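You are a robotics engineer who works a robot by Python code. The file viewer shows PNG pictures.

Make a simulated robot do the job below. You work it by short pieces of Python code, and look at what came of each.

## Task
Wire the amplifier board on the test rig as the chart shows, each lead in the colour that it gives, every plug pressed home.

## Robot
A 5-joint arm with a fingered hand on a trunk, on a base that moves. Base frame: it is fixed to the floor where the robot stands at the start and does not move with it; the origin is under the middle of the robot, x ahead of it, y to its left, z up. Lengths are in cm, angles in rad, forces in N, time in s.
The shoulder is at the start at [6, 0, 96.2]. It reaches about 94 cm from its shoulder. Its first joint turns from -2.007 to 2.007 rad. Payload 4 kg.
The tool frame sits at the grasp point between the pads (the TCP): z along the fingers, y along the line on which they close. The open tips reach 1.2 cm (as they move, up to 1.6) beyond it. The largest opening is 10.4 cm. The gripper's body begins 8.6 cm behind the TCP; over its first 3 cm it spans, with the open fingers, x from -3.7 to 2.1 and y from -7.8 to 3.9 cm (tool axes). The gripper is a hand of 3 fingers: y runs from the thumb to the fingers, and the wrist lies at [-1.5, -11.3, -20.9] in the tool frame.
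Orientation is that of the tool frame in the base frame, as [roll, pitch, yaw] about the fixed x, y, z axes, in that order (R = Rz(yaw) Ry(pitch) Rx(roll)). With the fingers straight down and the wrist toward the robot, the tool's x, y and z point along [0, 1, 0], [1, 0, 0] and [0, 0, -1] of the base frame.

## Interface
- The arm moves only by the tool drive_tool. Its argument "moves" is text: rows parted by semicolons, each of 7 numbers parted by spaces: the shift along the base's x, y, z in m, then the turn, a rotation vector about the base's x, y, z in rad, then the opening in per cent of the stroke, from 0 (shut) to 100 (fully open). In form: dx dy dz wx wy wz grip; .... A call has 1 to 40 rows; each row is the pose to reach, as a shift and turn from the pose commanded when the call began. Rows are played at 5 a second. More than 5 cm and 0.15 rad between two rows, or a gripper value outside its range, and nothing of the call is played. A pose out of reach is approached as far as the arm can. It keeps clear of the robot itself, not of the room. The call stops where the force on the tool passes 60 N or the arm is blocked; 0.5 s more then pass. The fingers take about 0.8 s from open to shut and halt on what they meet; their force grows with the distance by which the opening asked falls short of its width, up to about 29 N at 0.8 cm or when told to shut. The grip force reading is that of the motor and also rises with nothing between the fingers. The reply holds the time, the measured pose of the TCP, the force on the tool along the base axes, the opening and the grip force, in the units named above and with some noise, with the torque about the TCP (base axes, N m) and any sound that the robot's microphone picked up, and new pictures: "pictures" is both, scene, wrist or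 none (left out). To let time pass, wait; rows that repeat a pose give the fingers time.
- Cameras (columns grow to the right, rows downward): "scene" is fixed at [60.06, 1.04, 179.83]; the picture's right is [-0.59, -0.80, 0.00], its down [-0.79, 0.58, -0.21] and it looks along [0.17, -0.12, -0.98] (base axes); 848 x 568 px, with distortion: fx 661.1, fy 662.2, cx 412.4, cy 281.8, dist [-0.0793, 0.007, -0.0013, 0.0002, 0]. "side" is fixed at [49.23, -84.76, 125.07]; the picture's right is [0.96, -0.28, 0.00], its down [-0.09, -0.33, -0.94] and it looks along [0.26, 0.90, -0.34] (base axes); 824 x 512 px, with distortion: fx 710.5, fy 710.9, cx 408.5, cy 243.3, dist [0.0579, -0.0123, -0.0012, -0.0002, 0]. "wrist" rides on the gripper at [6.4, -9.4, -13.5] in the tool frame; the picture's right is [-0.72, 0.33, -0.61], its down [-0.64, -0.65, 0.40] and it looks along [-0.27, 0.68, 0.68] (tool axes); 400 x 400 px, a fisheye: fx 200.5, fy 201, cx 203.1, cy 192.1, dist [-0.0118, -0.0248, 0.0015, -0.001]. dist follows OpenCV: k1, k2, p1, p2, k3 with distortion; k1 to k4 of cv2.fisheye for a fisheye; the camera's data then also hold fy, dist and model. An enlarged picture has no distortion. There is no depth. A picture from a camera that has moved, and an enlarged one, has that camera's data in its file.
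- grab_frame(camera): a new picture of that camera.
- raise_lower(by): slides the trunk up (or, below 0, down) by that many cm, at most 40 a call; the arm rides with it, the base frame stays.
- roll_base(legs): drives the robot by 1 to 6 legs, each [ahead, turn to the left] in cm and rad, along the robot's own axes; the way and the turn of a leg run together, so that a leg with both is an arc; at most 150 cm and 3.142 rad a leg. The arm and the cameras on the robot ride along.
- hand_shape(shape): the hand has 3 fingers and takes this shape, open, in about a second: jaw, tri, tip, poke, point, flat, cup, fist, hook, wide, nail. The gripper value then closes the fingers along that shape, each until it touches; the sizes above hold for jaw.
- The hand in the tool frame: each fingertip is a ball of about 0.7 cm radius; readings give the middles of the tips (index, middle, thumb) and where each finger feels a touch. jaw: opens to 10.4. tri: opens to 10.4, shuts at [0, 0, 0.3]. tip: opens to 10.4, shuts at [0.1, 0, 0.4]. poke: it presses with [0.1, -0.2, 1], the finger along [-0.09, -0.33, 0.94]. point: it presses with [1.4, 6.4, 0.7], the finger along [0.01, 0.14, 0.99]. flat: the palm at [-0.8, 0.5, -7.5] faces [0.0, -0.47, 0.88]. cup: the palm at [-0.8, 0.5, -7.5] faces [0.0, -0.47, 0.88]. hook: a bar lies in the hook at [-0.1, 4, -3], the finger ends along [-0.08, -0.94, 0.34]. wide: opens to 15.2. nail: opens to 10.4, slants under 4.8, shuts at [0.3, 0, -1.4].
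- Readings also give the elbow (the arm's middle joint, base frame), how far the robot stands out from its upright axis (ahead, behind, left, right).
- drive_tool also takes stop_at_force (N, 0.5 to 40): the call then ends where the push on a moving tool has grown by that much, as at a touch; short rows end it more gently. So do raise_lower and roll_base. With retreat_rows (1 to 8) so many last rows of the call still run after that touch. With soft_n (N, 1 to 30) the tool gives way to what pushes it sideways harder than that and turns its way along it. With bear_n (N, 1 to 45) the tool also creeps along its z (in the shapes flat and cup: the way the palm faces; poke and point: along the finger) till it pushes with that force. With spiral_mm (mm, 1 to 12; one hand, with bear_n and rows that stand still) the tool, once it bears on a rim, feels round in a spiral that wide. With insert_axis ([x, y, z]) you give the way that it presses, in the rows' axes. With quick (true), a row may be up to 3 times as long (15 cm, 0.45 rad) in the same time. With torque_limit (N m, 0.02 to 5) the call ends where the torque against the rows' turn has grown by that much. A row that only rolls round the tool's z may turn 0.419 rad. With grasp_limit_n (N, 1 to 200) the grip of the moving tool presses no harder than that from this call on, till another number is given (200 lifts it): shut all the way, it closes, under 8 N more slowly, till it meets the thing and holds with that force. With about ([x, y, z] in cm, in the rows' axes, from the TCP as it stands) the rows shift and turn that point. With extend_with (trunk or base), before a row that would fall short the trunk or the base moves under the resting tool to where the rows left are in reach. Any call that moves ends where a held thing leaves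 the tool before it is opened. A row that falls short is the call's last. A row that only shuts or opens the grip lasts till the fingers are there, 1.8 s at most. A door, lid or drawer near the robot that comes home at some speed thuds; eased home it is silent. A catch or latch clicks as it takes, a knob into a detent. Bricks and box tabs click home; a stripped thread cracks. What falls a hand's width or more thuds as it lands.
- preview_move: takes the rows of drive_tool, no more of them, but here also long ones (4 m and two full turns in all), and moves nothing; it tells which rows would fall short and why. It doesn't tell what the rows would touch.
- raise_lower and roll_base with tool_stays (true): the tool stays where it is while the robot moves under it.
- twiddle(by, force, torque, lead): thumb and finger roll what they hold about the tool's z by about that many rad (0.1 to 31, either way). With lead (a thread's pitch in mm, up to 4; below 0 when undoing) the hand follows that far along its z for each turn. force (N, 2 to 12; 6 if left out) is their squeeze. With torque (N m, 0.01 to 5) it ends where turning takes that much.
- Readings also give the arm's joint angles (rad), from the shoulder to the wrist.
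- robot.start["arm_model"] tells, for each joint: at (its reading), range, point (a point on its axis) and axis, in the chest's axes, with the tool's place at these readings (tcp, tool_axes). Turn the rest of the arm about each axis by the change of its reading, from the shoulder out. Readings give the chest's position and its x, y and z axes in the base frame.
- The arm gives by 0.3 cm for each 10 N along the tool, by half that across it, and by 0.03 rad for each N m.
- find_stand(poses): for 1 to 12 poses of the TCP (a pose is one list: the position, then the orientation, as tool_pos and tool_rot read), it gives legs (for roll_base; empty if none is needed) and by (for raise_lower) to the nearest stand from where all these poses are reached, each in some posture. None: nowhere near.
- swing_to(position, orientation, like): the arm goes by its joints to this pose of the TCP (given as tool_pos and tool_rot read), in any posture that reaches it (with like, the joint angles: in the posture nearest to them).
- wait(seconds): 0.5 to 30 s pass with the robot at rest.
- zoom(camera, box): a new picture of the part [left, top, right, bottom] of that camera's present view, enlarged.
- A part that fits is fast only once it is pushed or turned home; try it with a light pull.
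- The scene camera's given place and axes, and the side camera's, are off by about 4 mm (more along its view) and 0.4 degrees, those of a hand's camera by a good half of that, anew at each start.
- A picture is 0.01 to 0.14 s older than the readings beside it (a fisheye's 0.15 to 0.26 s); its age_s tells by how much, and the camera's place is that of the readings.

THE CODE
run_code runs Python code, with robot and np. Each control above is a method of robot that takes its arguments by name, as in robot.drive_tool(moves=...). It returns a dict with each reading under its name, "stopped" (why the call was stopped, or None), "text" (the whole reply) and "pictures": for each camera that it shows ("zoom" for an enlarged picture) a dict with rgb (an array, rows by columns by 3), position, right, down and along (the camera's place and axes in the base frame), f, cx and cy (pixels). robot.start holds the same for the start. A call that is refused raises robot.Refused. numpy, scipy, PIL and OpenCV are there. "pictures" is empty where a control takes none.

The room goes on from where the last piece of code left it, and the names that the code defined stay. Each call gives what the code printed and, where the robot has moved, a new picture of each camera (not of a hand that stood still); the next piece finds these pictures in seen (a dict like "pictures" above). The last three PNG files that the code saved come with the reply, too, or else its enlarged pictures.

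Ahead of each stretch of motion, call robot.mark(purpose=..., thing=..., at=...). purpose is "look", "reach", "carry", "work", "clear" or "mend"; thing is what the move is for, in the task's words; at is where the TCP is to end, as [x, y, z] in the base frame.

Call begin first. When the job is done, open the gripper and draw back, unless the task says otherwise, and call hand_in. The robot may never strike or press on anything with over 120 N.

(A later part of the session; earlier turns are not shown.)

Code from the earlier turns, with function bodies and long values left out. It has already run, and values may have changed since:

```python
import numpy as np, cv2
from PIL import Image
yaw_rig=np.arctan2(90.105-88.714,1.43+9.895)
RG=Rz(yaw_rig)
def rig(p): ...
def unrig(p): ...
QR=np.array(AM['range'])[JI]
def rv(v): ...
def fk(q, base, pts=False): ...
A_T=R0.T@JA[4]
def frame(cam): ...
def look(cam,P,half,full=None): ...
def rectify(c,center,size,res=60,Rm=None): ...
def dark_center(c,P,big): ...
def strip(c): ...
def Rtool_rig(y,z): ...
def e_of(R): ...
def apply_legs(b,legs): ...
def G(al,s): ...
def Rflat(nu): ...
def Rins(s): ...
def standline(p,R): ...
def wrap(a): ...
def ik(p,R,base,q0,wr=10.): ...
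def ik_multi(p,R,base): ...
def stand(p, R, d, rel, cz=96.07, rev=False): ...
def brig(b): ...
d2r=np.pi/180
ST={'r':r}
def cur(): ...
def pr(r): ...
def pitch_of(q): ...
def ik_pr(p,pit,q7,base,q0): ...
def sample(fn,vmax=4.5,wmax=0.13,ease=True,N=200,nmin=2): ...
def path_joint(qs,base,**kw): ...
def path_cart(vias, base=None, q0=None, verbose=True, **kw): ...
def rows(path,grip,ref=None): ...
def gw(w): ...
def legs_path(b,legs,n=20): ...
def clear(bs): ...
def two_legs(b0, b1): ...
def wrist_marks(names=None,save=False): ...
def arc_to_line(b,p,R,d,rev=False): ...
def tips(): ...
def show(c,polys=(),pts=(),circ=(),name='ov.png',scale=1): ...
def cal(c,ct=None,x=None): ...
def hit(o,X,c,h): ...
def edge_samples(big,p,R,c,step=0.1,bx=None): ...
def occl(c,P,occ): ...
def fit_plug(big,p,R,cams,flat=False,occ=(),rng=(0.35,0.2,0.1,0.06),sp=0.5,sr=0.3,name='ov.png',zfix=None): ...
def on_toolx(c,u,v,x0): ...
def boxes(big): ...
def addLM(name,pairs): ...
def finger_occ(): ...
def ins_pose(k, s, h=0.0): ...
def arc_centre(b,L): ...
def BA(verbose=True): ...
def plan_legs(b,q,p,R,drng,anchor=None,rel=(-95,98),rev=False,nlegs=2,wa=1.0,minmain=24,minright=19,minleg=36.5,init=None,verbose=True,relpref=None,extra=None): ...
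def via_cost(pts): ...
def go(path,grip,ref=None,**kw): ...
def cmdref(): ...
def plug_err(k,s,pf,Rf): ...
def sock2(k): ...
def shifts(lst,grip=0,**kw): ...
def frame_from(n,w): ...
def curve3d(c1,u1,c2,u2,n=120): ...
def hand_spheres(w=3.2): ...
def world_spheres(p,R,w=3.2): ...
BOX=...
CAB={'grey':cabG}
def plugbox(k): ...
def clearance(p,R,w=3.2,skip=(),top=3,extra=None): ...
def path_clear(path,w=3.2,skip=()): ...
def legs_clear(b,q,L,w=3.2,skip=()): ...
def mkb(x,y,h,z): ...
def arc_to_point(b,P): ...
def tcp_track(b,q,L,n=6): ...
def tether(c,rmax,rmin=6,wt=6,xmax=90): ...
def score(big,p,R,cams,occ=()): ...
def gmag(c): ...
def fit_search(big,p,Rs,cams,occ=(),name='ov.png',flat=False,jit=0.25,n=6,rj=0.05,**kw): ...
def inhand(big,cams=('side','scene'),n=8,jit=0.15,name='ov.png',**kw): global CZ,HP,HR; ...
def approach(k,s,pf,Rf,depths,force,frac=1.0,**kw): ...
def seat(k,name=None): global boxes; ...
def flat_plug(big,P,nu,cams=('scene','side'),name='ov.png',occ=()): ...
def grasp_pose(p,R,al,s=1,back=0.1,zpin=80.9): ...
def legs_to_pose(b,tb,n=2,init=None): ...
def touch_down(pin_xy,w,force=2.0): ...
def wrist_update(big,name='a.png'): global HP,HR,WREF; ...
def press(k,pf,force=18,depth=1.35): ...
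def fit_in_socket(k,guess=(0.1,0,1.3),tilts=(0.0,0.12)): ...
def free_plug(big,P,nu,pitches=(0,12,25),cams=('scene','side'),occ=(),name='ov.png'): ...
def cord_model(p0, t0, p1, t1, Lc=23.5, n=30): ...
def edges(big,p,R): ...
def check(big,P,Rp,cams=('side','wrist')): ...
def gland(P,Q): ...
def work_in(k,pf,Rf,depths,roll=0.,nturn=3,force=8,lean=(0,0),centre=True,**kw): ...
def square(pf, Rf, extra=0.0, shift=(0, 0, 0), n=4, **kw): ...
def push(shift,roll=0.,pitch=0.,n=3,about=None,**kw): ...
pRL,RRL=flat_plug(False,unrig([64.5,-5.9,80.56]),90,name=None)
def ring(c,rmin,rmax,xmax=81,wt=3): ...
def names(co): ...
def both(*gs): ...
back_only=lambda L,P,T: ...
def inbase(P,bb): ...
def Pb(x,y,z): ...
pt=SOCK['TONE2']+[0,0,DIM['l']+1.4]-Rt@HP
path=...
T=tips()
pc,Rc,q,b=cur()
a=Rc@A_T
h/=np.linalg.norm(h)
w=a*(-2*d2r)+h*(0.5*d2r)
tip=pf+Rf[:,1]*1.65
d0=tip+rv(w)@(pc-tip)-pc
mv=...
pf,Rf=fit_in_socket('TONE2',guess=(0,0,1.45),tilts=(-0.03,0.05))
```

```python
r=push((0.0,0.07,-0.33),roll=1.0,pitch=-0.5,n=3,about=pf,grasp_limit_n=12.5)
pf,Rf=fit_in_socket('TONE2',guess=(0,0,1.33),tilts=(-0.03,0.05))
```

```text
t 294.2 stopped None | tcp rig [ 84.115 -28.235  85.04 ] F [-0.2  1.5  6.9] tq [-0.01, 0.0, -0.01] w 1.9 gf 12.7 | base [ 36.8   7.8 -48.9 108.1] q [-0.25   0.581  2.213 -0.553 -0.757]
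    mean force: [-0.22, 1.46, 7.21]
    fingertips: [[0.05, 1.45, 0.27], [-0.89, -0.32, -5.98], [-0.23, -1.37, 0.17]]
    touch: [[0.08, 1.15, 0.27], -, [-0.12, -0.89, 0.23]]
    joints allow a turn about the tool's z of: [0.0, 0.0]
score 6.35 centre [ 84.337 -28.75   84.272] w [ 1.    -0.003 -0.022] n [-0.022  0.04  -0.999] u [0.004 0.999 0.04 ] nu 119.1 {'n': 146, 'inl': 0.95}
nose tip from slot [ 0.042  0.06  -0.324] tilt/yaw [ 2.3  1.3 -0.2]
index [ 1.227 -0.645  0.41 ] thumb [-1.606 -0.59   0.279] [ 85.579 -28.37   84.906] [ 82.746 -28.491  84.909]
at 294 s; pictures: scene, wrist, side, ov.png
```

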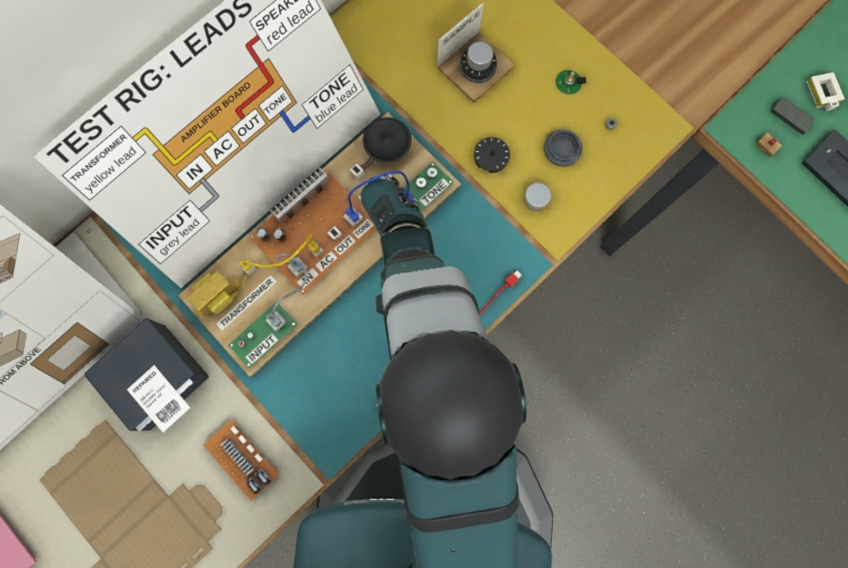

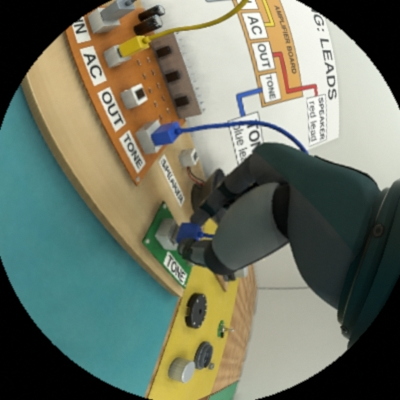

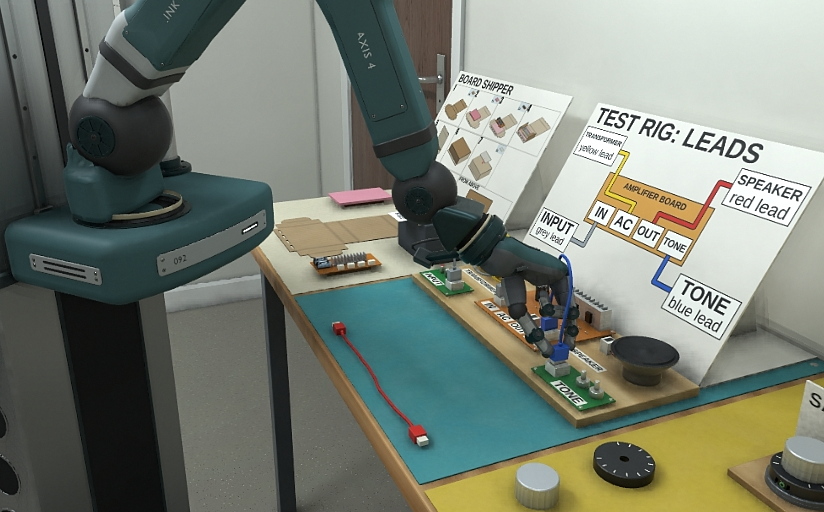

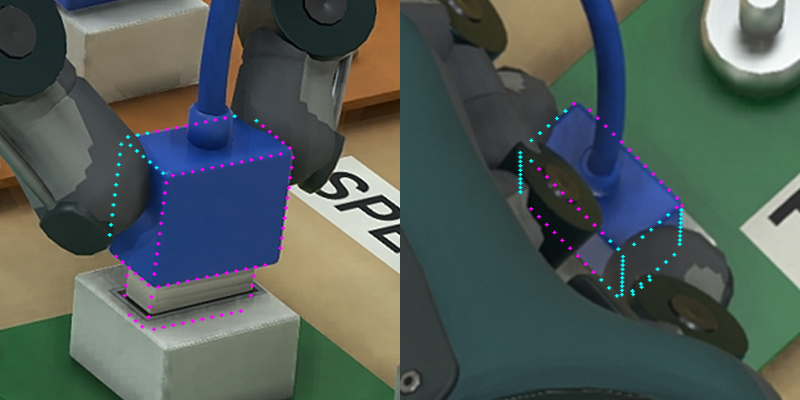

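```python
r=push((-0.05,0.06,-0.8),roll=0.5,n=5,about=pf,grasp_limit_n=16)
pf,Rf=fit_in_socket('TONE2',guess=(0,0,0.92),tilts=(-0.03,0.05))
```

```text
t 295.7 stopped None | tcp rig [ 84.13  -28.116  84.36 ] F [ 1.5  1.2 13.4] tq [-0.05, -0.06, 0.01] w 1.91 gf 16.1 | base [ 36.8   7.8 -48.9 108.1] q [-0.25   0.599  2.215 -0.576 -0.749]
    mean force: [1.47, 0.69, 12.26]
    fingertips: [[0.05, 1.45, 0.27], [-0.89, -0.32, -5.98], [-0.23, -1.37, 0.17]]
    touch: [[0.02, 1.08, 0.34], -, [-0.17, -0.89, 0.22]]
    joints allow a turn about the tool's z of: [0.0, 0.0]
    heard: snap
score 5.99 centre [ 84.241 -28.678  83.779] w [ 1.    -0.013  0.013] n [ 0.013 -0.023 -1.   ] u [ 0.013  1.    -0.023] nu -61.6 {'n': 134, 'inl': 0.93}
nose tip from slot [ 0.004  0.029 -0.819] tilt/yaw [-1.3 -0.7 -0.8]
index [ 1.353 -0.45   0.429] thumb [-1.479 -0.466  0.281] [ 85.594 -28.256  84.236] [ 82.76  -28.367  84.219]
at 296 s; pictures: scene, wrist, side, ov.png
```

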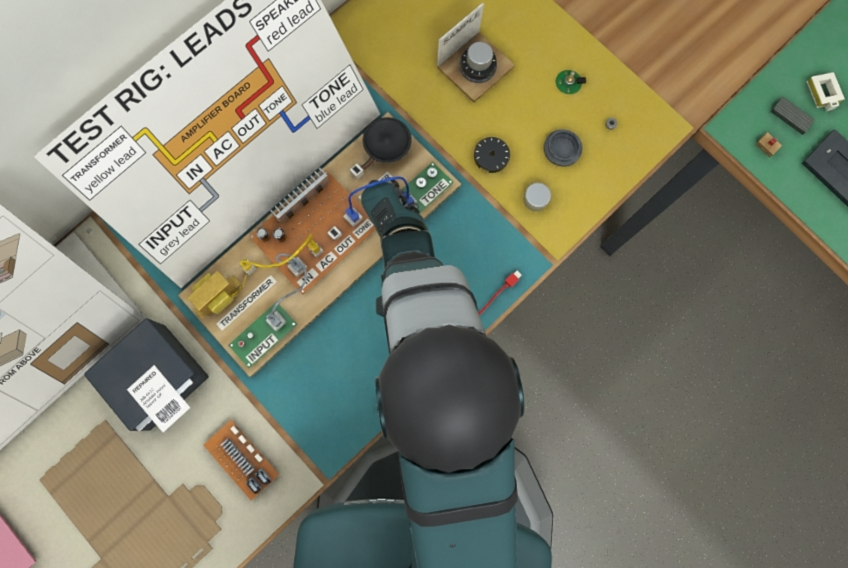

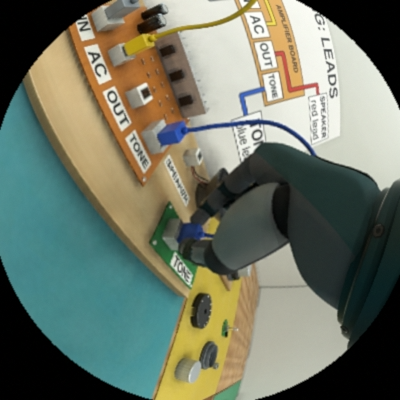

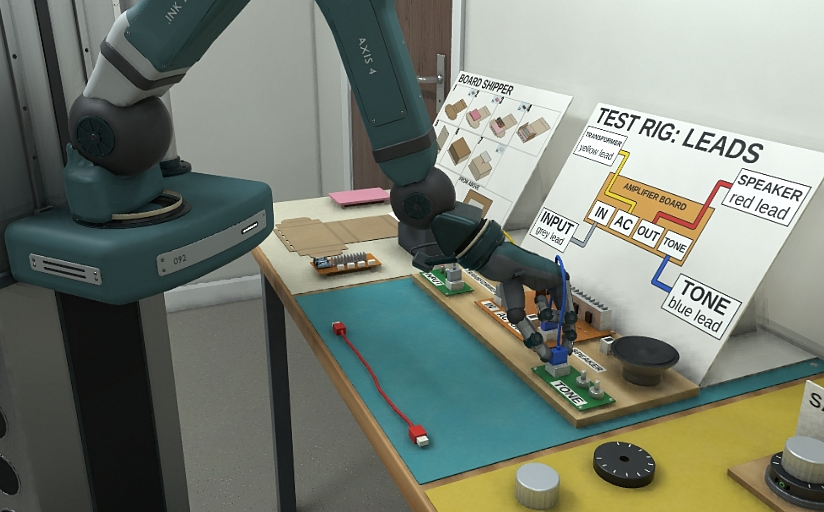

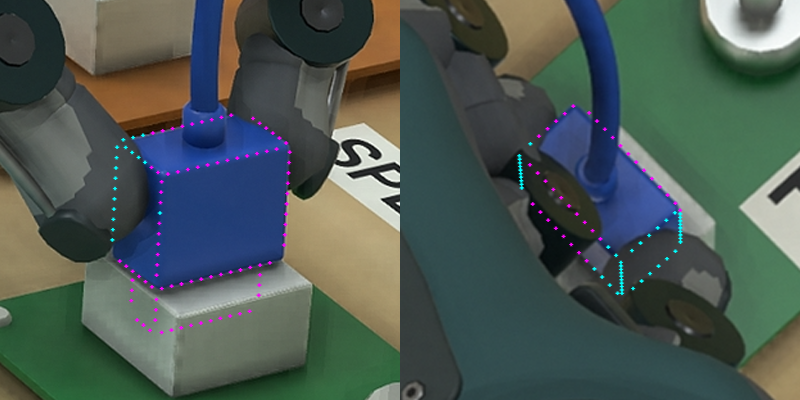

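```python
r=push((0.02,-0.03,1.12),n=3,about=pf,grasp_limit_n=11)
zs=cal(look('side',unrig([86,-25,89]),80));zc=cal(look('scene',unrig([86,-25,89]),70))
Image.fromarray(zs['rgb']).save('z1.png');Image.fromarray(zc['rgb']).save('z2.png')
```

```text
t 296.9 stopped None | tcp rig [ 83.999 -28.201  84.73 ] F [ 0.3 -1.9 -7. ] tq [0.02, 0.03, 0.01] w 1.78 gf 10.8 | base [ 36.8   7.7 -49.  108.2] q [-0.25   0.581  2.213 -0.548 -0.75 ]
    mean force: [0.13, -1.67, -6.91]
    fingertips: [[0.05, 1.45, 0.27], [-0.89, -0.32, -5.98], [0.16, -1.47, 0.28]]
    touch: [[-0.04, 1.03, 0.26], -, [0.16, -1.05, 0.35]]
    joints allow a turn about the tool's z of: [0.0, 0.0]
at 297 s; pictures: scene, wrist, side, z1.png, z2.png
```

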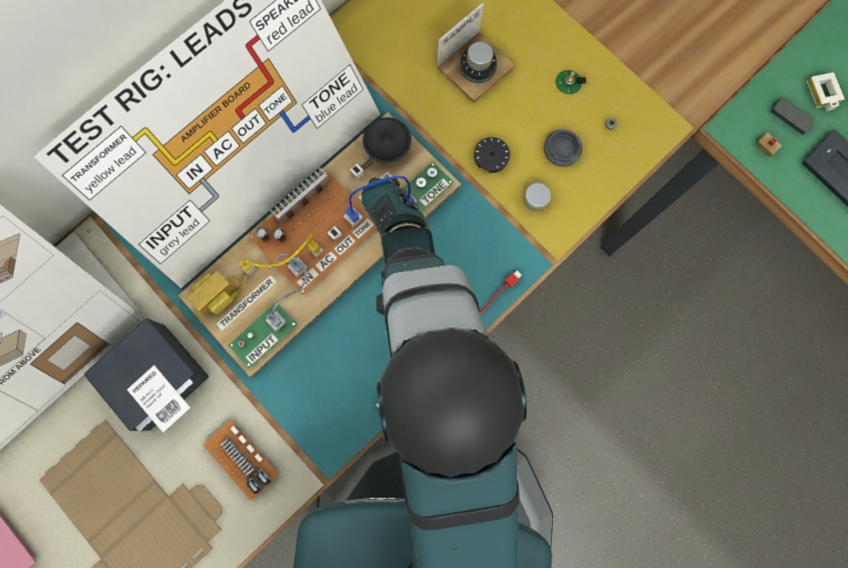

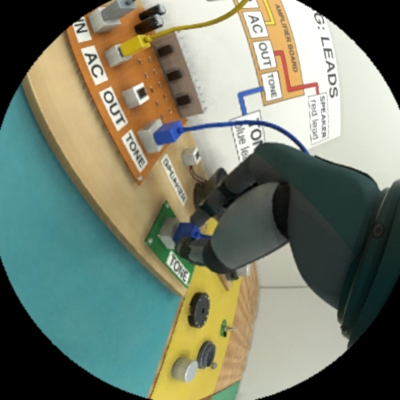

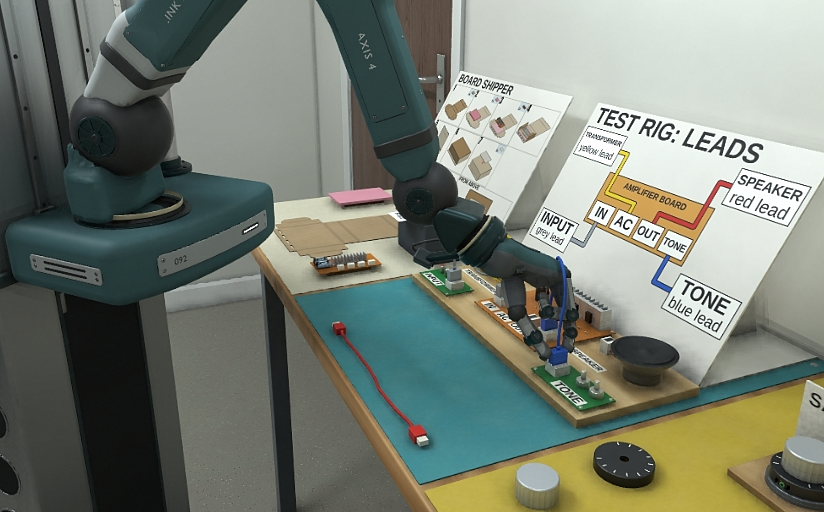

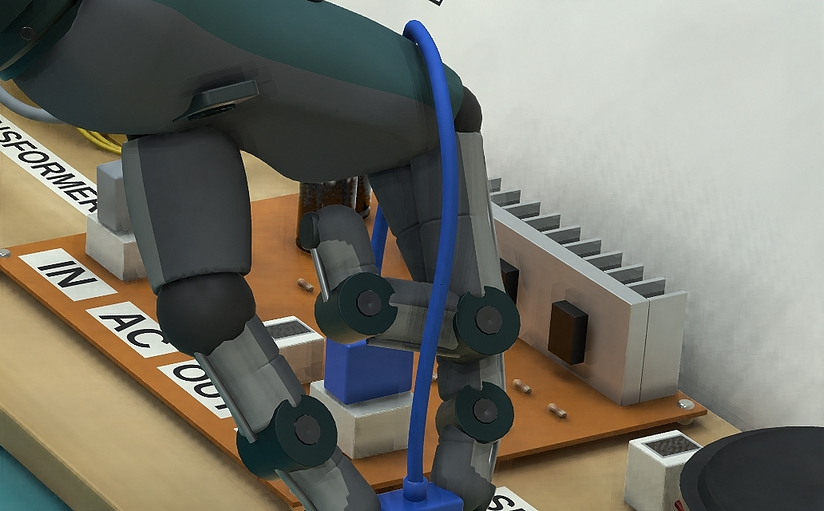

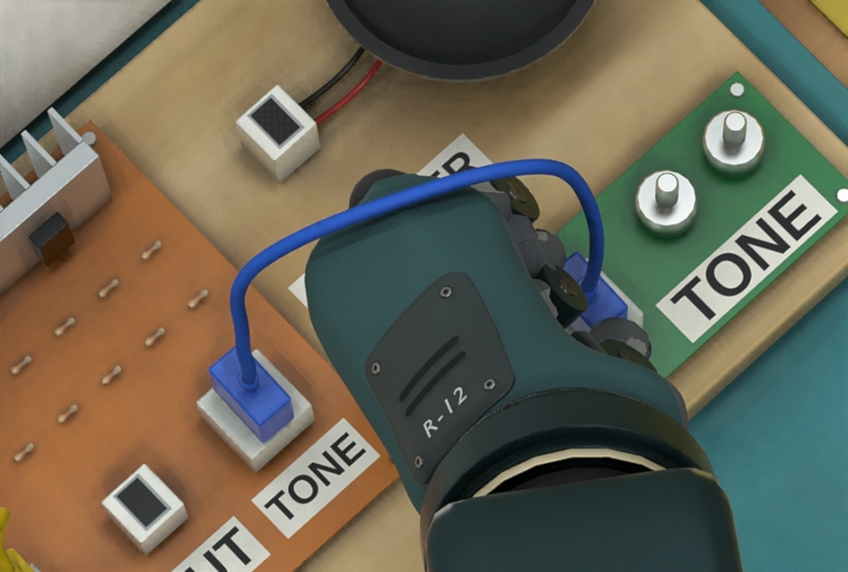

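```python
plugbox('TONE2')
pRL,RRL=flat_plug(False,pRL,90,name='b.png')
pg,Rg=grasp_pose(pRL,RRL,30*d2r,1,back=0.4,zpin=80.9)
W,az,el=standline(pg,Rg);print(rig(W),np.degrees(wrap(az-yaw_rig)))
p,R,q,b=cur()
L,e=plan_legs(b,q,pg,Rg,(35,39),rel=(85,98),minleg=36,minmain=22,minright=21.5)
og=ik_multi(pg,Rg,e);print(og[0],ik_multi(pg+[0,0,8],Rg,e)[0]);best=[]
for x in range(58,80,4):
    for y in range(-28,21,6):
        P_=unrig([x,y,94]);qq=ik_pr(P_,2.25,0.3,b,q)
        if (qq<QR[:,0]+0.05).any() or (qq>QR[:,1]-0.08).any() or np.linalg.norm(fk(qq,b)[0]-P_)>0.1: continue
        T=tcp_track(b,qq,L,8);ln=np.linalg.norm(np.diff(T,axis=0),axis=1).sum()
        best.append((round(np.linalg.norm(T[0]-rig(p))+ln+np.linalg.norm(T[-1]-rig(pg))),x,y,T[-1].round(0).tolist(),T[:,0].max().round(),T[:,1].min().round(),qq.round(2).tolist()))
for o in sorted(best)[:10]: print(o)
```

```text
score 5.5 centre [64.431 -5.861 80.555] w [1.    0.002 0.   ] n [-0.002  1.     0.   ] u [-0. -0.  1.] nu 90.1 {'n': 131, 'inl': 0.97}
[ 53.135 -25.454  90.219] 49.11743437785794
legs [[23.093, -1.811], [41.466, 1.811]] cost 90.4 end [ 26.3 -47.4 -48.9 108.2] lat 0.0 d 35.0 rel 98 {'main': 21.9, 'right': 24.1, 'legR': 44.5, 'legL': 52.9}
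  tcp [[84.0, -28.0], [66.0, -50.0], [41.0, -62.0], [12.0, -62.0], [-13.0, -49.0], [0.0, -72.0], [22.0, -87.0], [48.0, -91.0], [73.0, -83.0]]
[-1.711  0.931  2.159 -1.11   1.237] [-1.711  0.68   2.26  -0.96   1.237]
(294, 78, -28, [67.0, -83.0, 94.0], np.float64(78.0), np.float64(-88.0), [-0.11, 0.24, 2.4, -0.39, 0.3])
at 297 s; pictures: b.png
```

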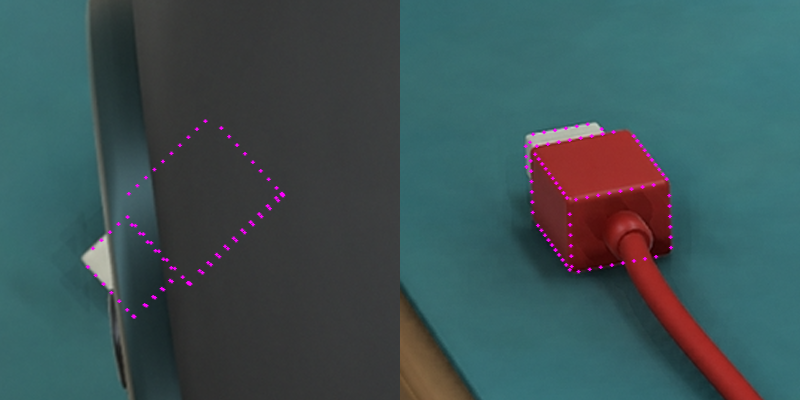

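```python
p,R,q,b=cur()
bb=rig(np.r_[b[:2],0]);be=(-49+68)*d2r
pe=unrig([bb[0]+41*np.cos(be),bb[1]+41*np.sin(be),96.5])
vias=[(p+unrig([-0.1,1.15,0.05]),pitch_of(q),q[4]),(p+unrig([-2.6,2.2,0.2]),pitch_of(q),q[4]),(p+unrig([-7.5,5,2.0]),pitch_of(q)+0.05,q[4]),(unrig([74,-10,92]),2.55,-0.4),(pe,2.7,0.3)]
path=path_cart(vias,vmax=4.0);qe=ST['qend'];print(len(path),rig(pe),qe,ST['Qs'].min(0),ST['Qs'].max(0))
pre=[(p+unrig([0,0,-0.4]),R),(p+unrig([0,0,-0.4]),R),(p+unrig([-0.05,0.6,-0.25]),R),(p+unrig([-0.15,1.2,-0.15]),R),(p+unrig([-1.0,1.7,-0.1]),R)]
path=[x for x in path if np.linalg.norm(x[0]-p)>2.6]
print([rig(P).round(1).tolist() for P,Q in (pre+path)[:10]])
print([clearance(P,Q,2.8,skip=('blue','redL'),top=1)[0] for P,Q in pre+path])
def turn_cost(L,P,T): return list(25*L[:,1])+list(2*np.maximum(0,3-L[:,0]))
L,e=plan_legs(b,qe,pg,Rg,(35,39),rel=(90,98),minleg=36,minmain=23,minright=21.5,nlegs=3,init=[[5,-1.0],[42,0],[14,1.0]],extra=turn_cost)
print(legs_clear(b,qe,L,2.8,skip=('redL',)))
print(robot.preview_move(moves=rows(pre+path,30))['text'])
```

```text
!! joint limit [-1.265 -0.109  2.214 -0.628 -0.75 ] [-0.245  0.585  2.591  0.323  0.3  ]
17 [75.601 21.055 96.5  ] [-1.265  0.02   2.357  0.323  0.3  ] [-1.265 -0.109  2.214 -0.628 -0.75 ] [-0.245  0.585  2.591  0.323  0.3  ]
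[[84.0, -28.2, 84.3], [84.0, -28.2, 84.3], [83.9, -27.6, 84.5], [83.8, -27.0, 84.6], [83.0, -26.5, 84.6], [81.4, -26.0, 84.9], [78.2, -24.5, 85.8], [75.9, -22.1, 87.3], [74.8, -18.9, 88.9], [74.3, -15.5, 90.3]]
[(0.2, 'pTONE2', 0), (0.2, 'pTONE2', 0), (0.2, 'pTONE2', 0), (0.4, 'pTONE2', 0), (0.6, 'pTONE2', 0), (1.1, 'pTONE2', 0), (3.7, 'pcbT', 0), (5.7, 'wood', 0), (7.5, 'wood', 0), (7.6, 'cord yellow', 7), (7.2, 'cord yellow', 6), (6.6, 'cord grey', 4), (6.4, 'cord grey', 3), (7.1, 'cord grey', 3), (8.9, 'cord grey', 3), (10.0, 'blackbox', 3), (9.7, 'blackbox', 2), (9.8, 'blackbox', 2), (9.7, 'blackbox', 1), (9.6, 'blackbox', 1), (9.5, 'blackbox', 1)]
legs [[0.912, -0.916], [54.388, -0.002], [0.933, 0.912]] cost 608.2 end [ 26.4 -47.3 -49.4 108.2] lat 0.05 d 34.9 rel 98 {'main': 24.8, 'right': 24.2, 'legR': 44.4, 'legL': 52.9}
  tcp [[76.0, 21.0], [78.0, 7.0], [76.0, -7.0], [70.0, -22.0], [66.0, -42.0], [62.0, -62.0], [65.0, -61.0], [67.0, -48.0], [65.0, -34.0]]
((6.3, 'cord grey', 1), 5)
would fall short: row 11, 12, 13, 14, 15 (row 11: joint 3 at its end (1 is at the shoulder); short by 3.7 cm and 0.087 rad; another posture of the arm reaches the last pose; with extend_with the robot looks for a place from which the rows are in reach)
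fingertips at the last pose, as now bent (base frame): [[73.8, 30.5, 96.1], [73.8, 28.7, 102.4], [71.0, 29.8, 96.7]]
at 297 s; pictures: scene, wrist, side
```

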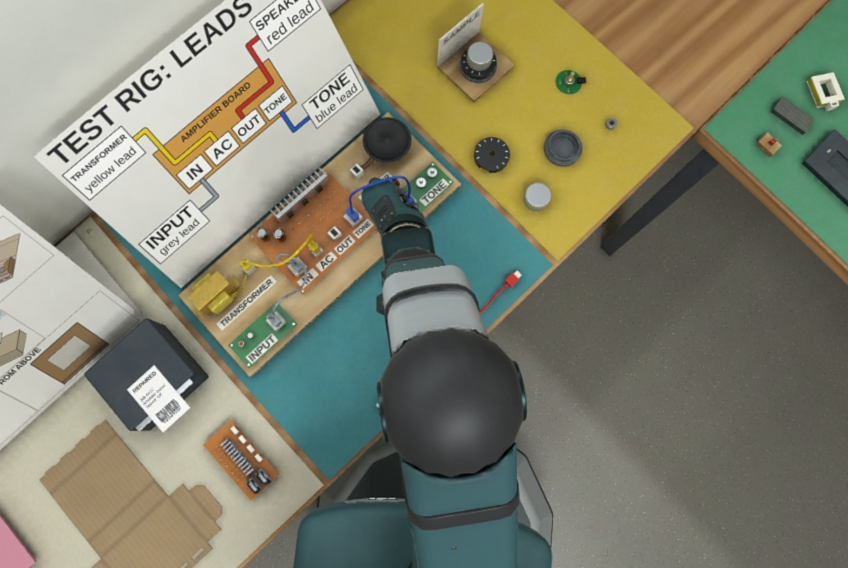

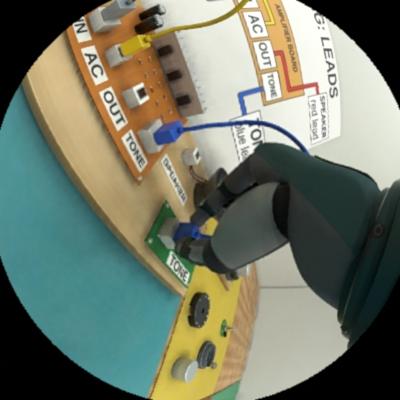

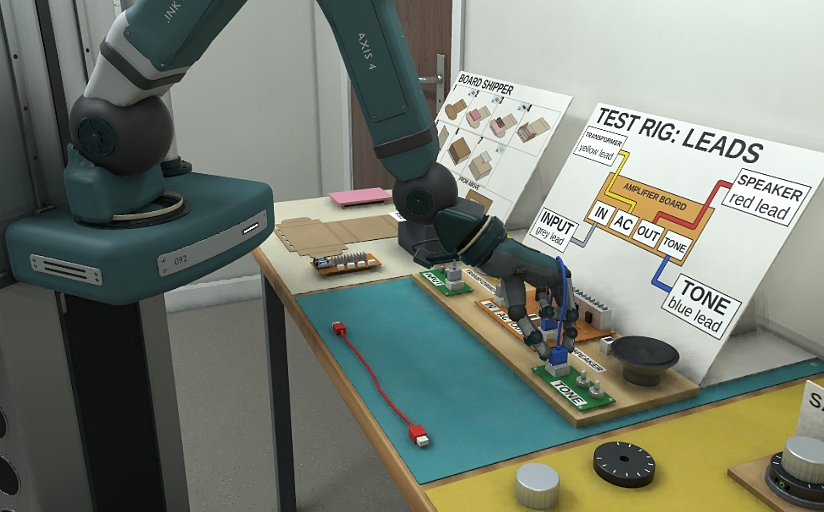

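```python
vias=[(p+unrig([-0.1,1.15,0.05]),pitch_of(q),q[4]),(p+unrig([-2.6,2.2,0.2]),pitch_of(q),q[4]),(p+unrig([-7.0,5,2.2]),pitch_of(q)+0.15,q[4]),(unrig([76,-10,93]),2.75,-0.4),(pe,2.75,0.3)]
path=path_cart(vias,vmax=4.0);qe=ST['qend'];print(len(path),rig(pe),qe,ST['Qs'].min(0),ST['Qs'].max(0))
path=[x for x in path if np.linalg.norm(x[0]-p)>2.6]
print([clearance(P,Q,2.8,skip=('blue','redL'),top=1)[0] for P,Q in pre+path])
def turn_cost(L,P,T): return list(10*L[:,1])+list(3*np.maximum(0,7-L[:,0]))
L,e=plan_legs(b,qe,pg,Rg,(36,39),rel=(92,98),minleg=36,minmain=23,minright=21.5,nlegs=3,init=[[7,-1.1],[42,0],[12,1.1]],extra=turn_cost)
print(legs_clear(b,qe,L,2.8,skip=('redL',)))
print(robot.preview_move(moves=rows(pre+path,30))['text'])
```

```text
17 [75.601 21.055 96.5  ] [-1.265  0.043  2.318  0.389  0.3  ] [-1.265 -0.042  2.214 -0.616 -0.75 ] [-0.248  0.585  2.44   0.389  0.3  ]
[(0.2, 'pTONE2', 0), (0.2, 'pTONE2', 0), (0.2, 'pTONE2', 0), (0.4, 'pTONE2', 0), (0.6, 'pTONE2', 0), (1.1, 'pTONE2', 0), (3.7, 'wood', 0), (5.5, 'wood', 0), (6.6, 'cord yellow', 9), (5.6, 'cord yellow', 7), (4.9, 'cord yellow', 6), (5.2, 'cord yellow', 6), (4.9, 'cord grey', 3), (5.9, 'cord grey', 3), (8.0, 'cord grey', 3), (9.4, 'blackbox', 3), (9.0, 'blackbox', 2), (9.3, 'blackbox', 2), (9.4, 'blackbox', 2), (9.4, 'blackbox', 2), (9.4, 'blackbox', 2)]
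legs [[6.818, -1.026], [45.219, -0.0], [6.818, 1.026]] cost 167.9 end [ 25.7 -48.1 -49.  108.2] lat 0.01 d 36.0 rel 98 {'main': 23.4, 'right': 23.4, 'legR': 44.3, 'legL': 52.9}
  tcp [[76.0, 21.0], [79.0, 3.0], [76.0, -14.0], [68.0, -30.0], [63.0, -46.0], [58.0, -63.0], [61.0, -61.0], [65.0, -48.0], [64.0, -35.0]]
((5.1, 'cord grey', 0), 4)
every row is in reach
fingertips at the last pose, as now bent (base frame): [[73.8, 30.5, 96.0], [74.1, 28.9, 102.3], [71.0, 29.8, 96.8]]
at 297 s; pictures: scene, wrist, side
```

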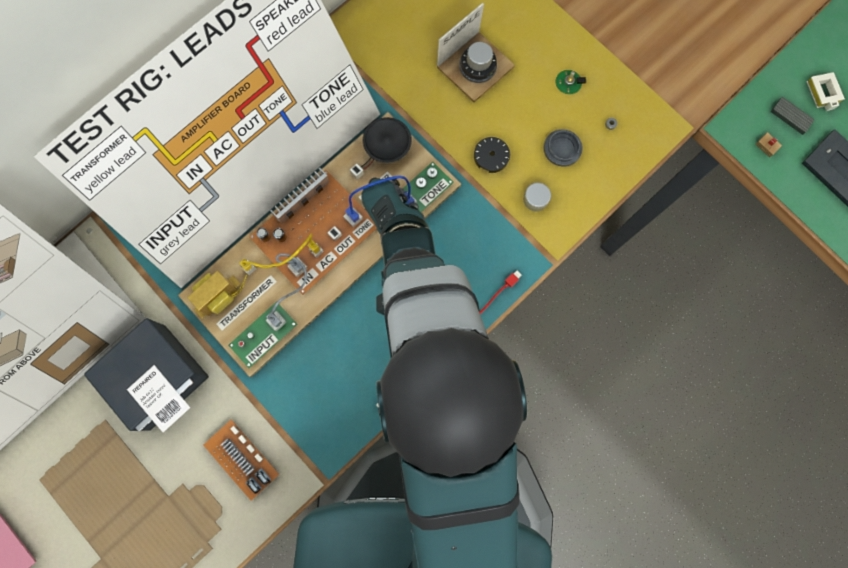

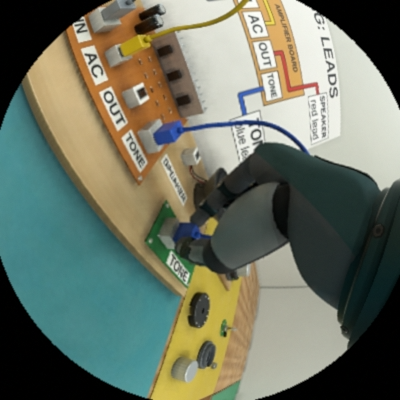

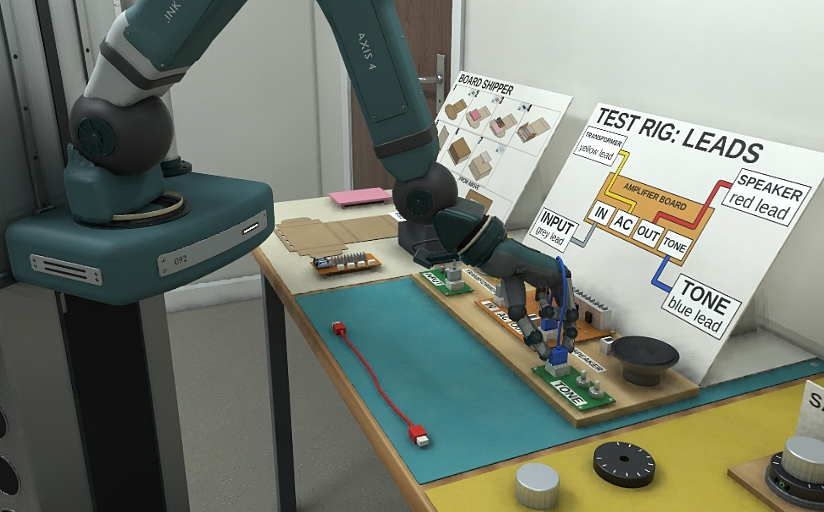

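```python
robot.mark(purpose="clear",thing="blue plug in the TONE control's socket",at=pe.tolist())
g=gw(2.9)
r=go(pre+path,[0]+[g]*(len(pre)-1)+[gw(2.7)]*len(path))
p,R,q,b=cur()
seat('TONE2',name='s1.png');seat('TONE',name='s2.png')
def turn_cost2(L,P,T): return list(10*L[:,1])+[3*max(0,L[0,0]+6),3*max(0,7-L[2,0])]
L,e=plan_legs(b,q,pg,Rg,(36,39),rel=(92,98),minleg=36,minmain=24.5,minright=21.5,nlegs=3,init=[[-7,-1.0],[52,0],[10,1.0]],extra=turn_cost2)
print(legs_clear(b,q,L,2.8,skip=('redL',)),[brig(np.r_[x_,0])[:3].tolist() for x_ in legs_path(b,L,2)])
```

```text
t 302.3 stopped None | tcp rig [75.702 21.139 96.74 ] F [0.8 0.9 0.5] tq [-0.01, -0.02, -0.01] w 2.8 gf 0.1 | base [ 36.8   7.7 -48.9 108.2] q [-1.264  0.035  2.321  0.386  0.302]
    fingertips: [[-0.09, 2.11, 0.36], [-0.98, -0.36, -4.74], [-0.07, -2.22, 0.3]]
    joints allow a turn about the tool's z of: [0.0, 0.0]
score 9.3 centre [ 84.213 -28.712  83.796] w [ 0.999 -0.028  0.029] n [ 0.029  0.004 -1.   ] u [0.028 1.    0.005] nu 8.6 {'n': 243, 'inl': 0.96}
TONE2 nose tip from slot [ 0.003  0.04  -0.801] tilt/yaw [ 0.3 -1.7 -1.6]
score 8.82 centre [ 88.205 -20.91   83.813] w [ 0.999 -0.024  0.027] n [ 0.027  0.032 -0.999] u [0.023 0.999 0.033] nu 49.4 {'n': 239, 'inl': 0.95}
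TONE nose tip from slot [ 0.018  0.05  -0.785] tilt/yaw [ 1.8 -1.5 -1.4]
legs [[-19.523, -0.76], [67.737, -0.111], [6.962, 0.871]] cost 146.9 end [ 25.7 -48.1 -49.  108.2] lat 0.01 d 36.0 rel 98 {'main': 25.1, 'right': 23.4, 'legR': 44.4, 'legL': 44.7}
  tcp [[76.0, 21.0], [74.0, 16.0], [71.0, 11.0], [67.0, -0.0], [64.0, -27.0], [61.0, -54.0], [63.0, -56.0], [65.0, -46.0], [64.0, -35.0]]
((9.6, 'blackbox', 2), 0) [[36.8, 7.7, -48.9], [31.9, 16.1, -70.7], [30.5, 25.7, -92.5], [28.1, -8.1, -95.7], [23.8, -41.6, -98.9], [24.0, -45.1, -73.9], [25.7, -48.1, -49.0]]
at 302 s; pictures: scene, wrist, side, s1.png, s2.png
```

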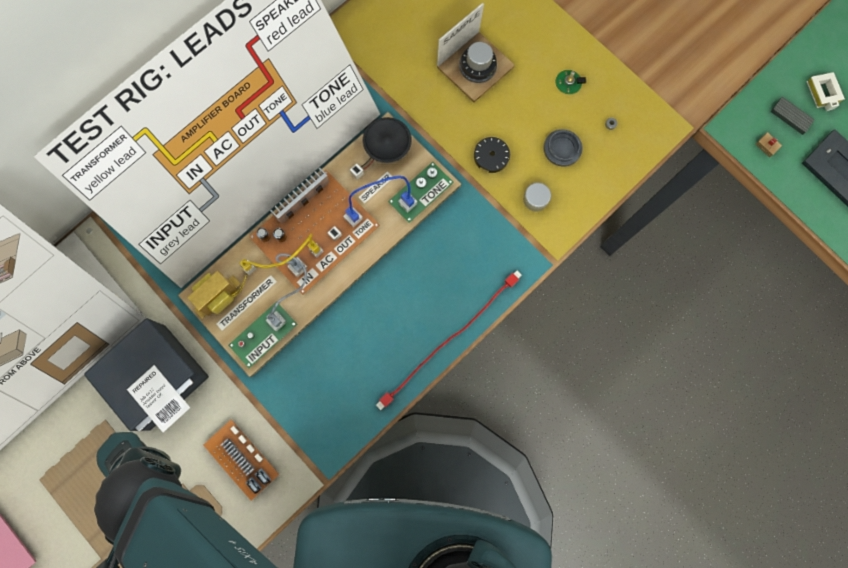

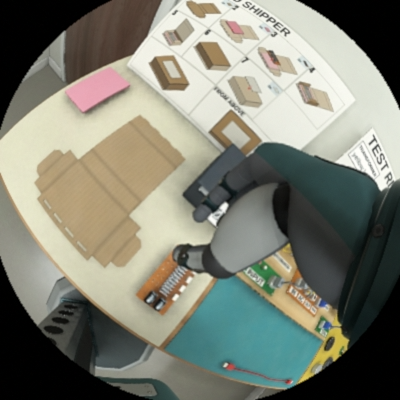

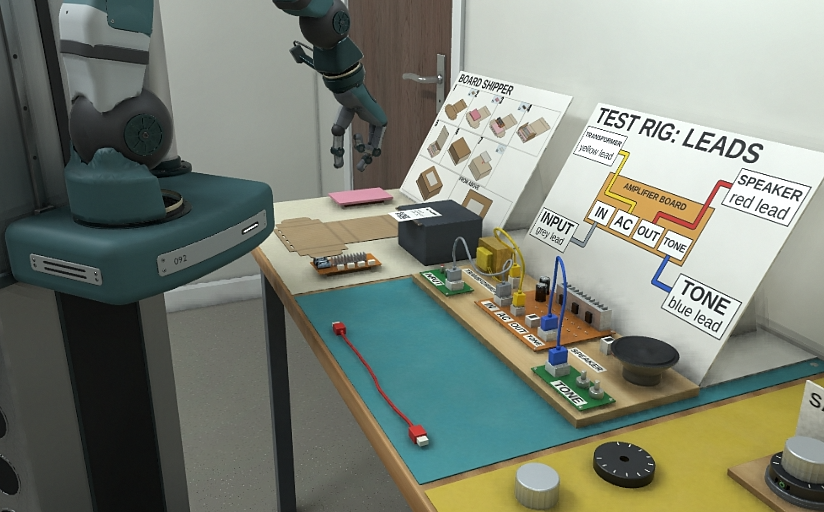

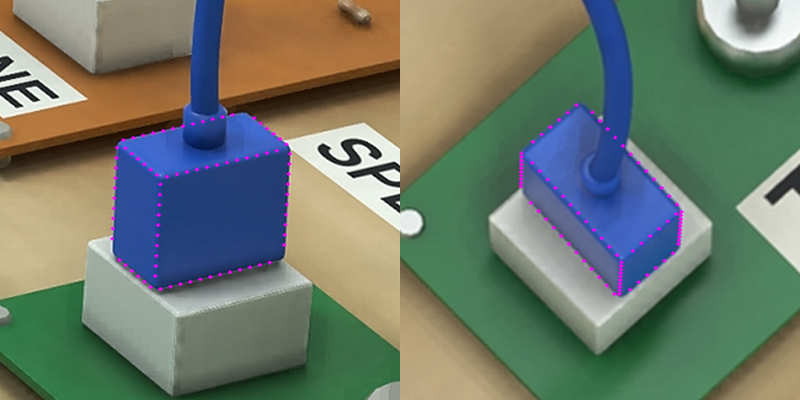

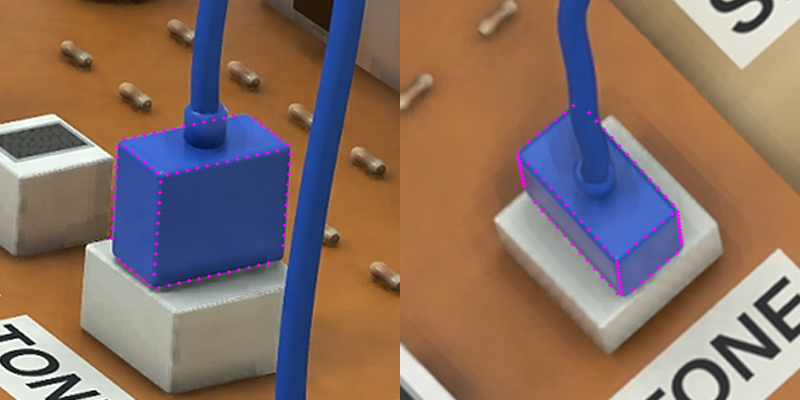

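```python
pRL,RRL=flat_plug(False,pRL,90,name=None)
pRR,RRR=flat_plug(False,unrig([64.5,-32.4,80.56]),-90,name=None)
pg,Rg=grasp_pose(pRL,RRL,30*d2r,1,back=0.4,zpin=80.9)
zsB=cal(look('side',unrig([86,-25,88.5]),100));zcB=cal(look('scene',unrig([86,-25,89]),70))
Image.fromarray(zsB['rgb']).save('z1.png');Image.fromarray(zcB['rgb']).save('z2.png')
def turn_cost2(L,P,T): return list(10*L[:,1])+[3*(L[0,0]+10),3*max(0,7-L[2,0])]
L,e=plan_legs(b,q,pg,Rg,(36.5,39),rel=(92,98),minleg=36,minmain=24.5,minright=21.5,nlegs=3,init=[[-10,-0.9],[59,0],[8,0.95]],extra=turn_cost2)
print(legs_clear(b,q,L,2.8,skip=('redL','blue')),[brig(np.r_[x_,0])[:3].tolist() for x_ in legs_path(b,L,2)])
robot.mark(purpose="reach",thing="red lead's left plug",at=pg.tolist())
r=pr(robot.roll_base(legs=L))
p,R,q,b=cur()
for a_ in (28,30,32):
    pg_,Rg_=grasp_pose(pRL,RRL,a_*d2r,1,back=0.4,zpin=80.9);o=ik_multi(pg_,Rg_,b);print(a_,o[0],np.degrees(rig(o[2])).round(1))
```

```text
score 9.53 centre [64.433 -5.868 80.556] w [ 1.     0.001 -0.   ] n [-0.001  1.     0.   ] u [ 0. -0.  1.] nu 90.1 {'n': 242, 'inl': 0.87}
score 10.72 centre [ 64.545 -32.239  80.542] w [-1.    -0.005 -0.   ] n [ 0.005 -1.    -0.   ] u [-0. -0.  1.] nu -89.7 {'n': 280, 'inl': 0.94}
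legs [[-10.059, -0.847], [59.985, -0.085], [6.92, 0.93]] cost 150.6 end [ 25.3 -48.5 -49.1 108.2] lat 0.01 d 36.5 rel 98 {'main': 25.1, 'right': 23.0, 'legR': 44.4, 'legL': 47.6}
  tcp [[76.0, 21.0], [76.0, 11.0], [73.0, 2.0], [68.0, -11.0], [64.0, -34.0], [59.0, -58.0], [62.0, -58.0], [65.0, -47.0], [64.0, -35.0]]
((9.2, 'blackbox', 1), 2) [[36.8, 7.7, -48.9], [34.4, 12.1, -73.2], [33.9, 17.1, -97.5], [29.4, -12.6, -99.9], [23.6, -42.0, -102.4], [23.7, -45.4, -75.7], [25.3, -48.5, -49.1]]
t 310.7 stopped None | tcp rig [ 64.442 -35.833  96.84 ] F [ 0.3  0.4 -0.2] tq [0.01, -0.04, 0.0] w 2.8 gf 0.0 | base [ 25.7 -48.9 -49.  108.2] q [-1.264  0.033  2.321  0.387  0.304]
    fingertips: [[-0.09, 2.11, 0.36], [-0.98, -0.36, -4.74], [-0.07, -2.22, 0.3]]
28 [-1.722  0.959  2.108 -1.112  1.262] [0.  0.  0.1]
30 [-1.722  0.94   2.11  -1.069  1.241] [0.1 0.2 0.5]
32 [-1.721  0.922  2.111 -1.026  1.22 ] [0.3 0.4 1. ]
at 311 s; pictures: scene, wrist, side, z1.png, z2.png
```

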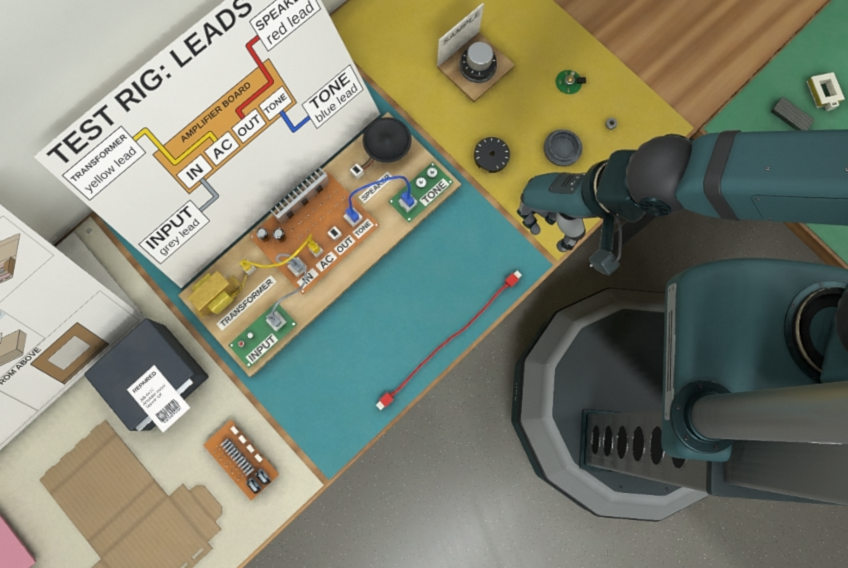

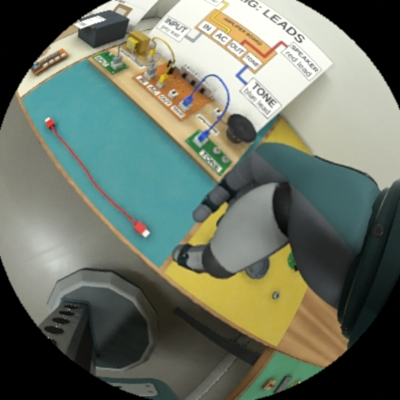

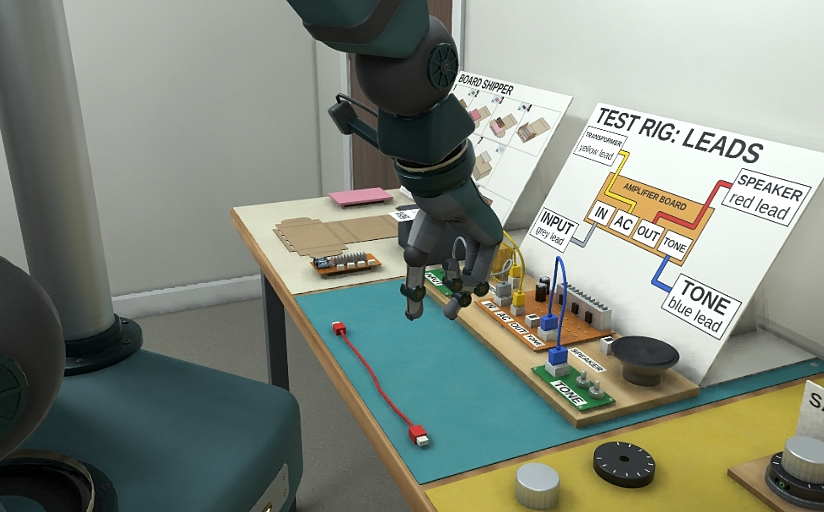

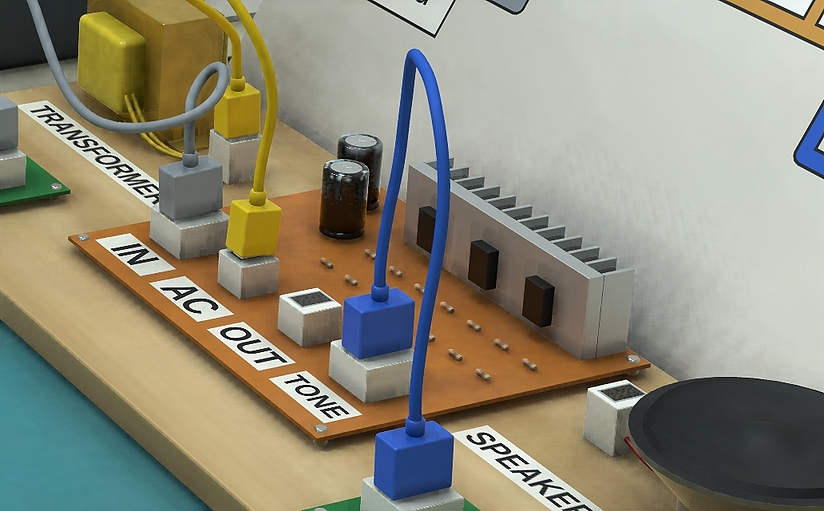

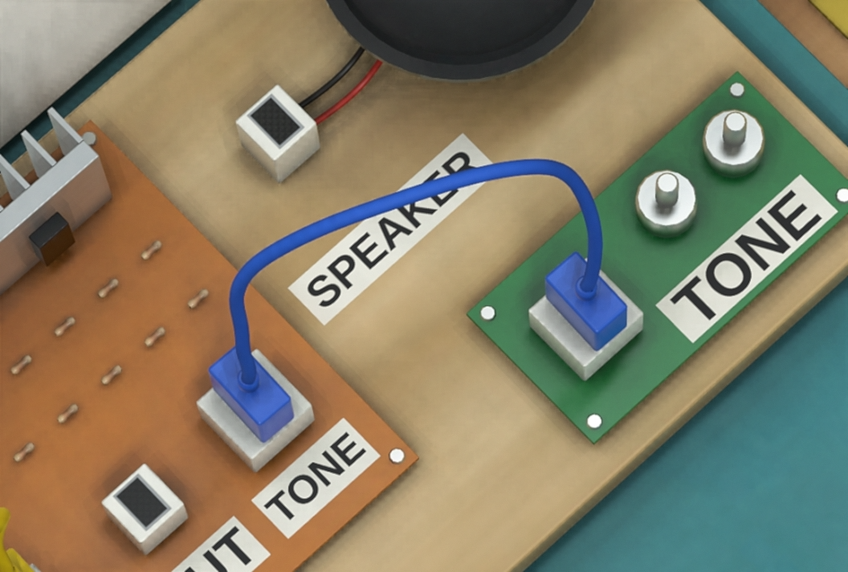

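```python
us=[(380,287),(384,240),(395,170),(405,100),(413,53),(428,80),(441,160),(440,230),(428,310),(417,380),(414,420)]
uc=[(248,378),(240,330),(240,285),(290,245),(380,205),(470,177),(545,167),(580,190),(596,230),(593,268),(587,285)]
CAB['blue']=curve3d(zsB,us,zcB,uc);print((CAB['blue']@RG)[::5].round(1))
BOX.pop('redL',None)
pg,Rg=grasp_pose(pRL,RRL,29*d2r,1,back=0.4,zpin=80.9)
ph=pg+[0,0,2.5]
path=path_cart([(unrig([65,-14,89]),2.25,0.95),(pg+unrig([0,-0.6,4.0]),Rg),(ph,Rg)])
print(len(path),path_clear(path,2.7,skip=('table',)),ST['Qs'].max(0),robot.preview_move(moves=rows(path,30))['text'][:80])
r=go(path,gw(2.7))
check(False,pRL,RRL,cams=('scene','wrist'))
```

```text
[[ 88.  -21.   85.3]
 [ 88.3 -21.   87.8]
 [ 88.2 -21.2  90.3]
 [ 87.7 -22.   92.5]
 [ 86.8 -23.6  94. ]
 [ 85.8 -25.5  94.5]
 [ 85.  -27.4  93.9]
 [ 84.5 -28.6  92.1]
 [ 84.2 -29.   89.6]
 [ 84.1 -28.9  87. ]]
via [64.434 -7.156 85.06 ] q [-1.715  0.824  2.182 -1.038  1.249] err 0.0 [-0. -0. -0.]
via [64.434 -6.556 83.56 ] q [-1.722  0.873  2.147 -1.052  1.251] err 0.0 [0.1 0.1 0.3]
12 ((12.2, 'wood', 6), 11) [-1.259  0.873  2.327  0.387  1.251] every row is in reach
fingertips at the last pose, as now bent (base frame): [[6
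t 313.5 stopped None | tcp rig [64.561 -6.318 83.42 ] F [-0.9  0.3 -0.8] tq [0.01, 0.02, 0.01] w 2.8 gf 0.1 | base [ 25.7 -48.9 -49.  108.2] q [-1.724  0.876  2.136 -1.042  1.251]
    fingertips: [[-0.09, 2.11, 0.36], [-0.98, -0.36, -4.74], [-0.07, -2.22, 0.3]]
    joints allow a turn about the tool's z of: [0.0, 0.0]
index [ 2.235 -0.164  2.605] thumb [-2.095 -0.237  2.663] z 83.16 83.22
at 313 s; pictures: scene, wrist, side, chk.png
```

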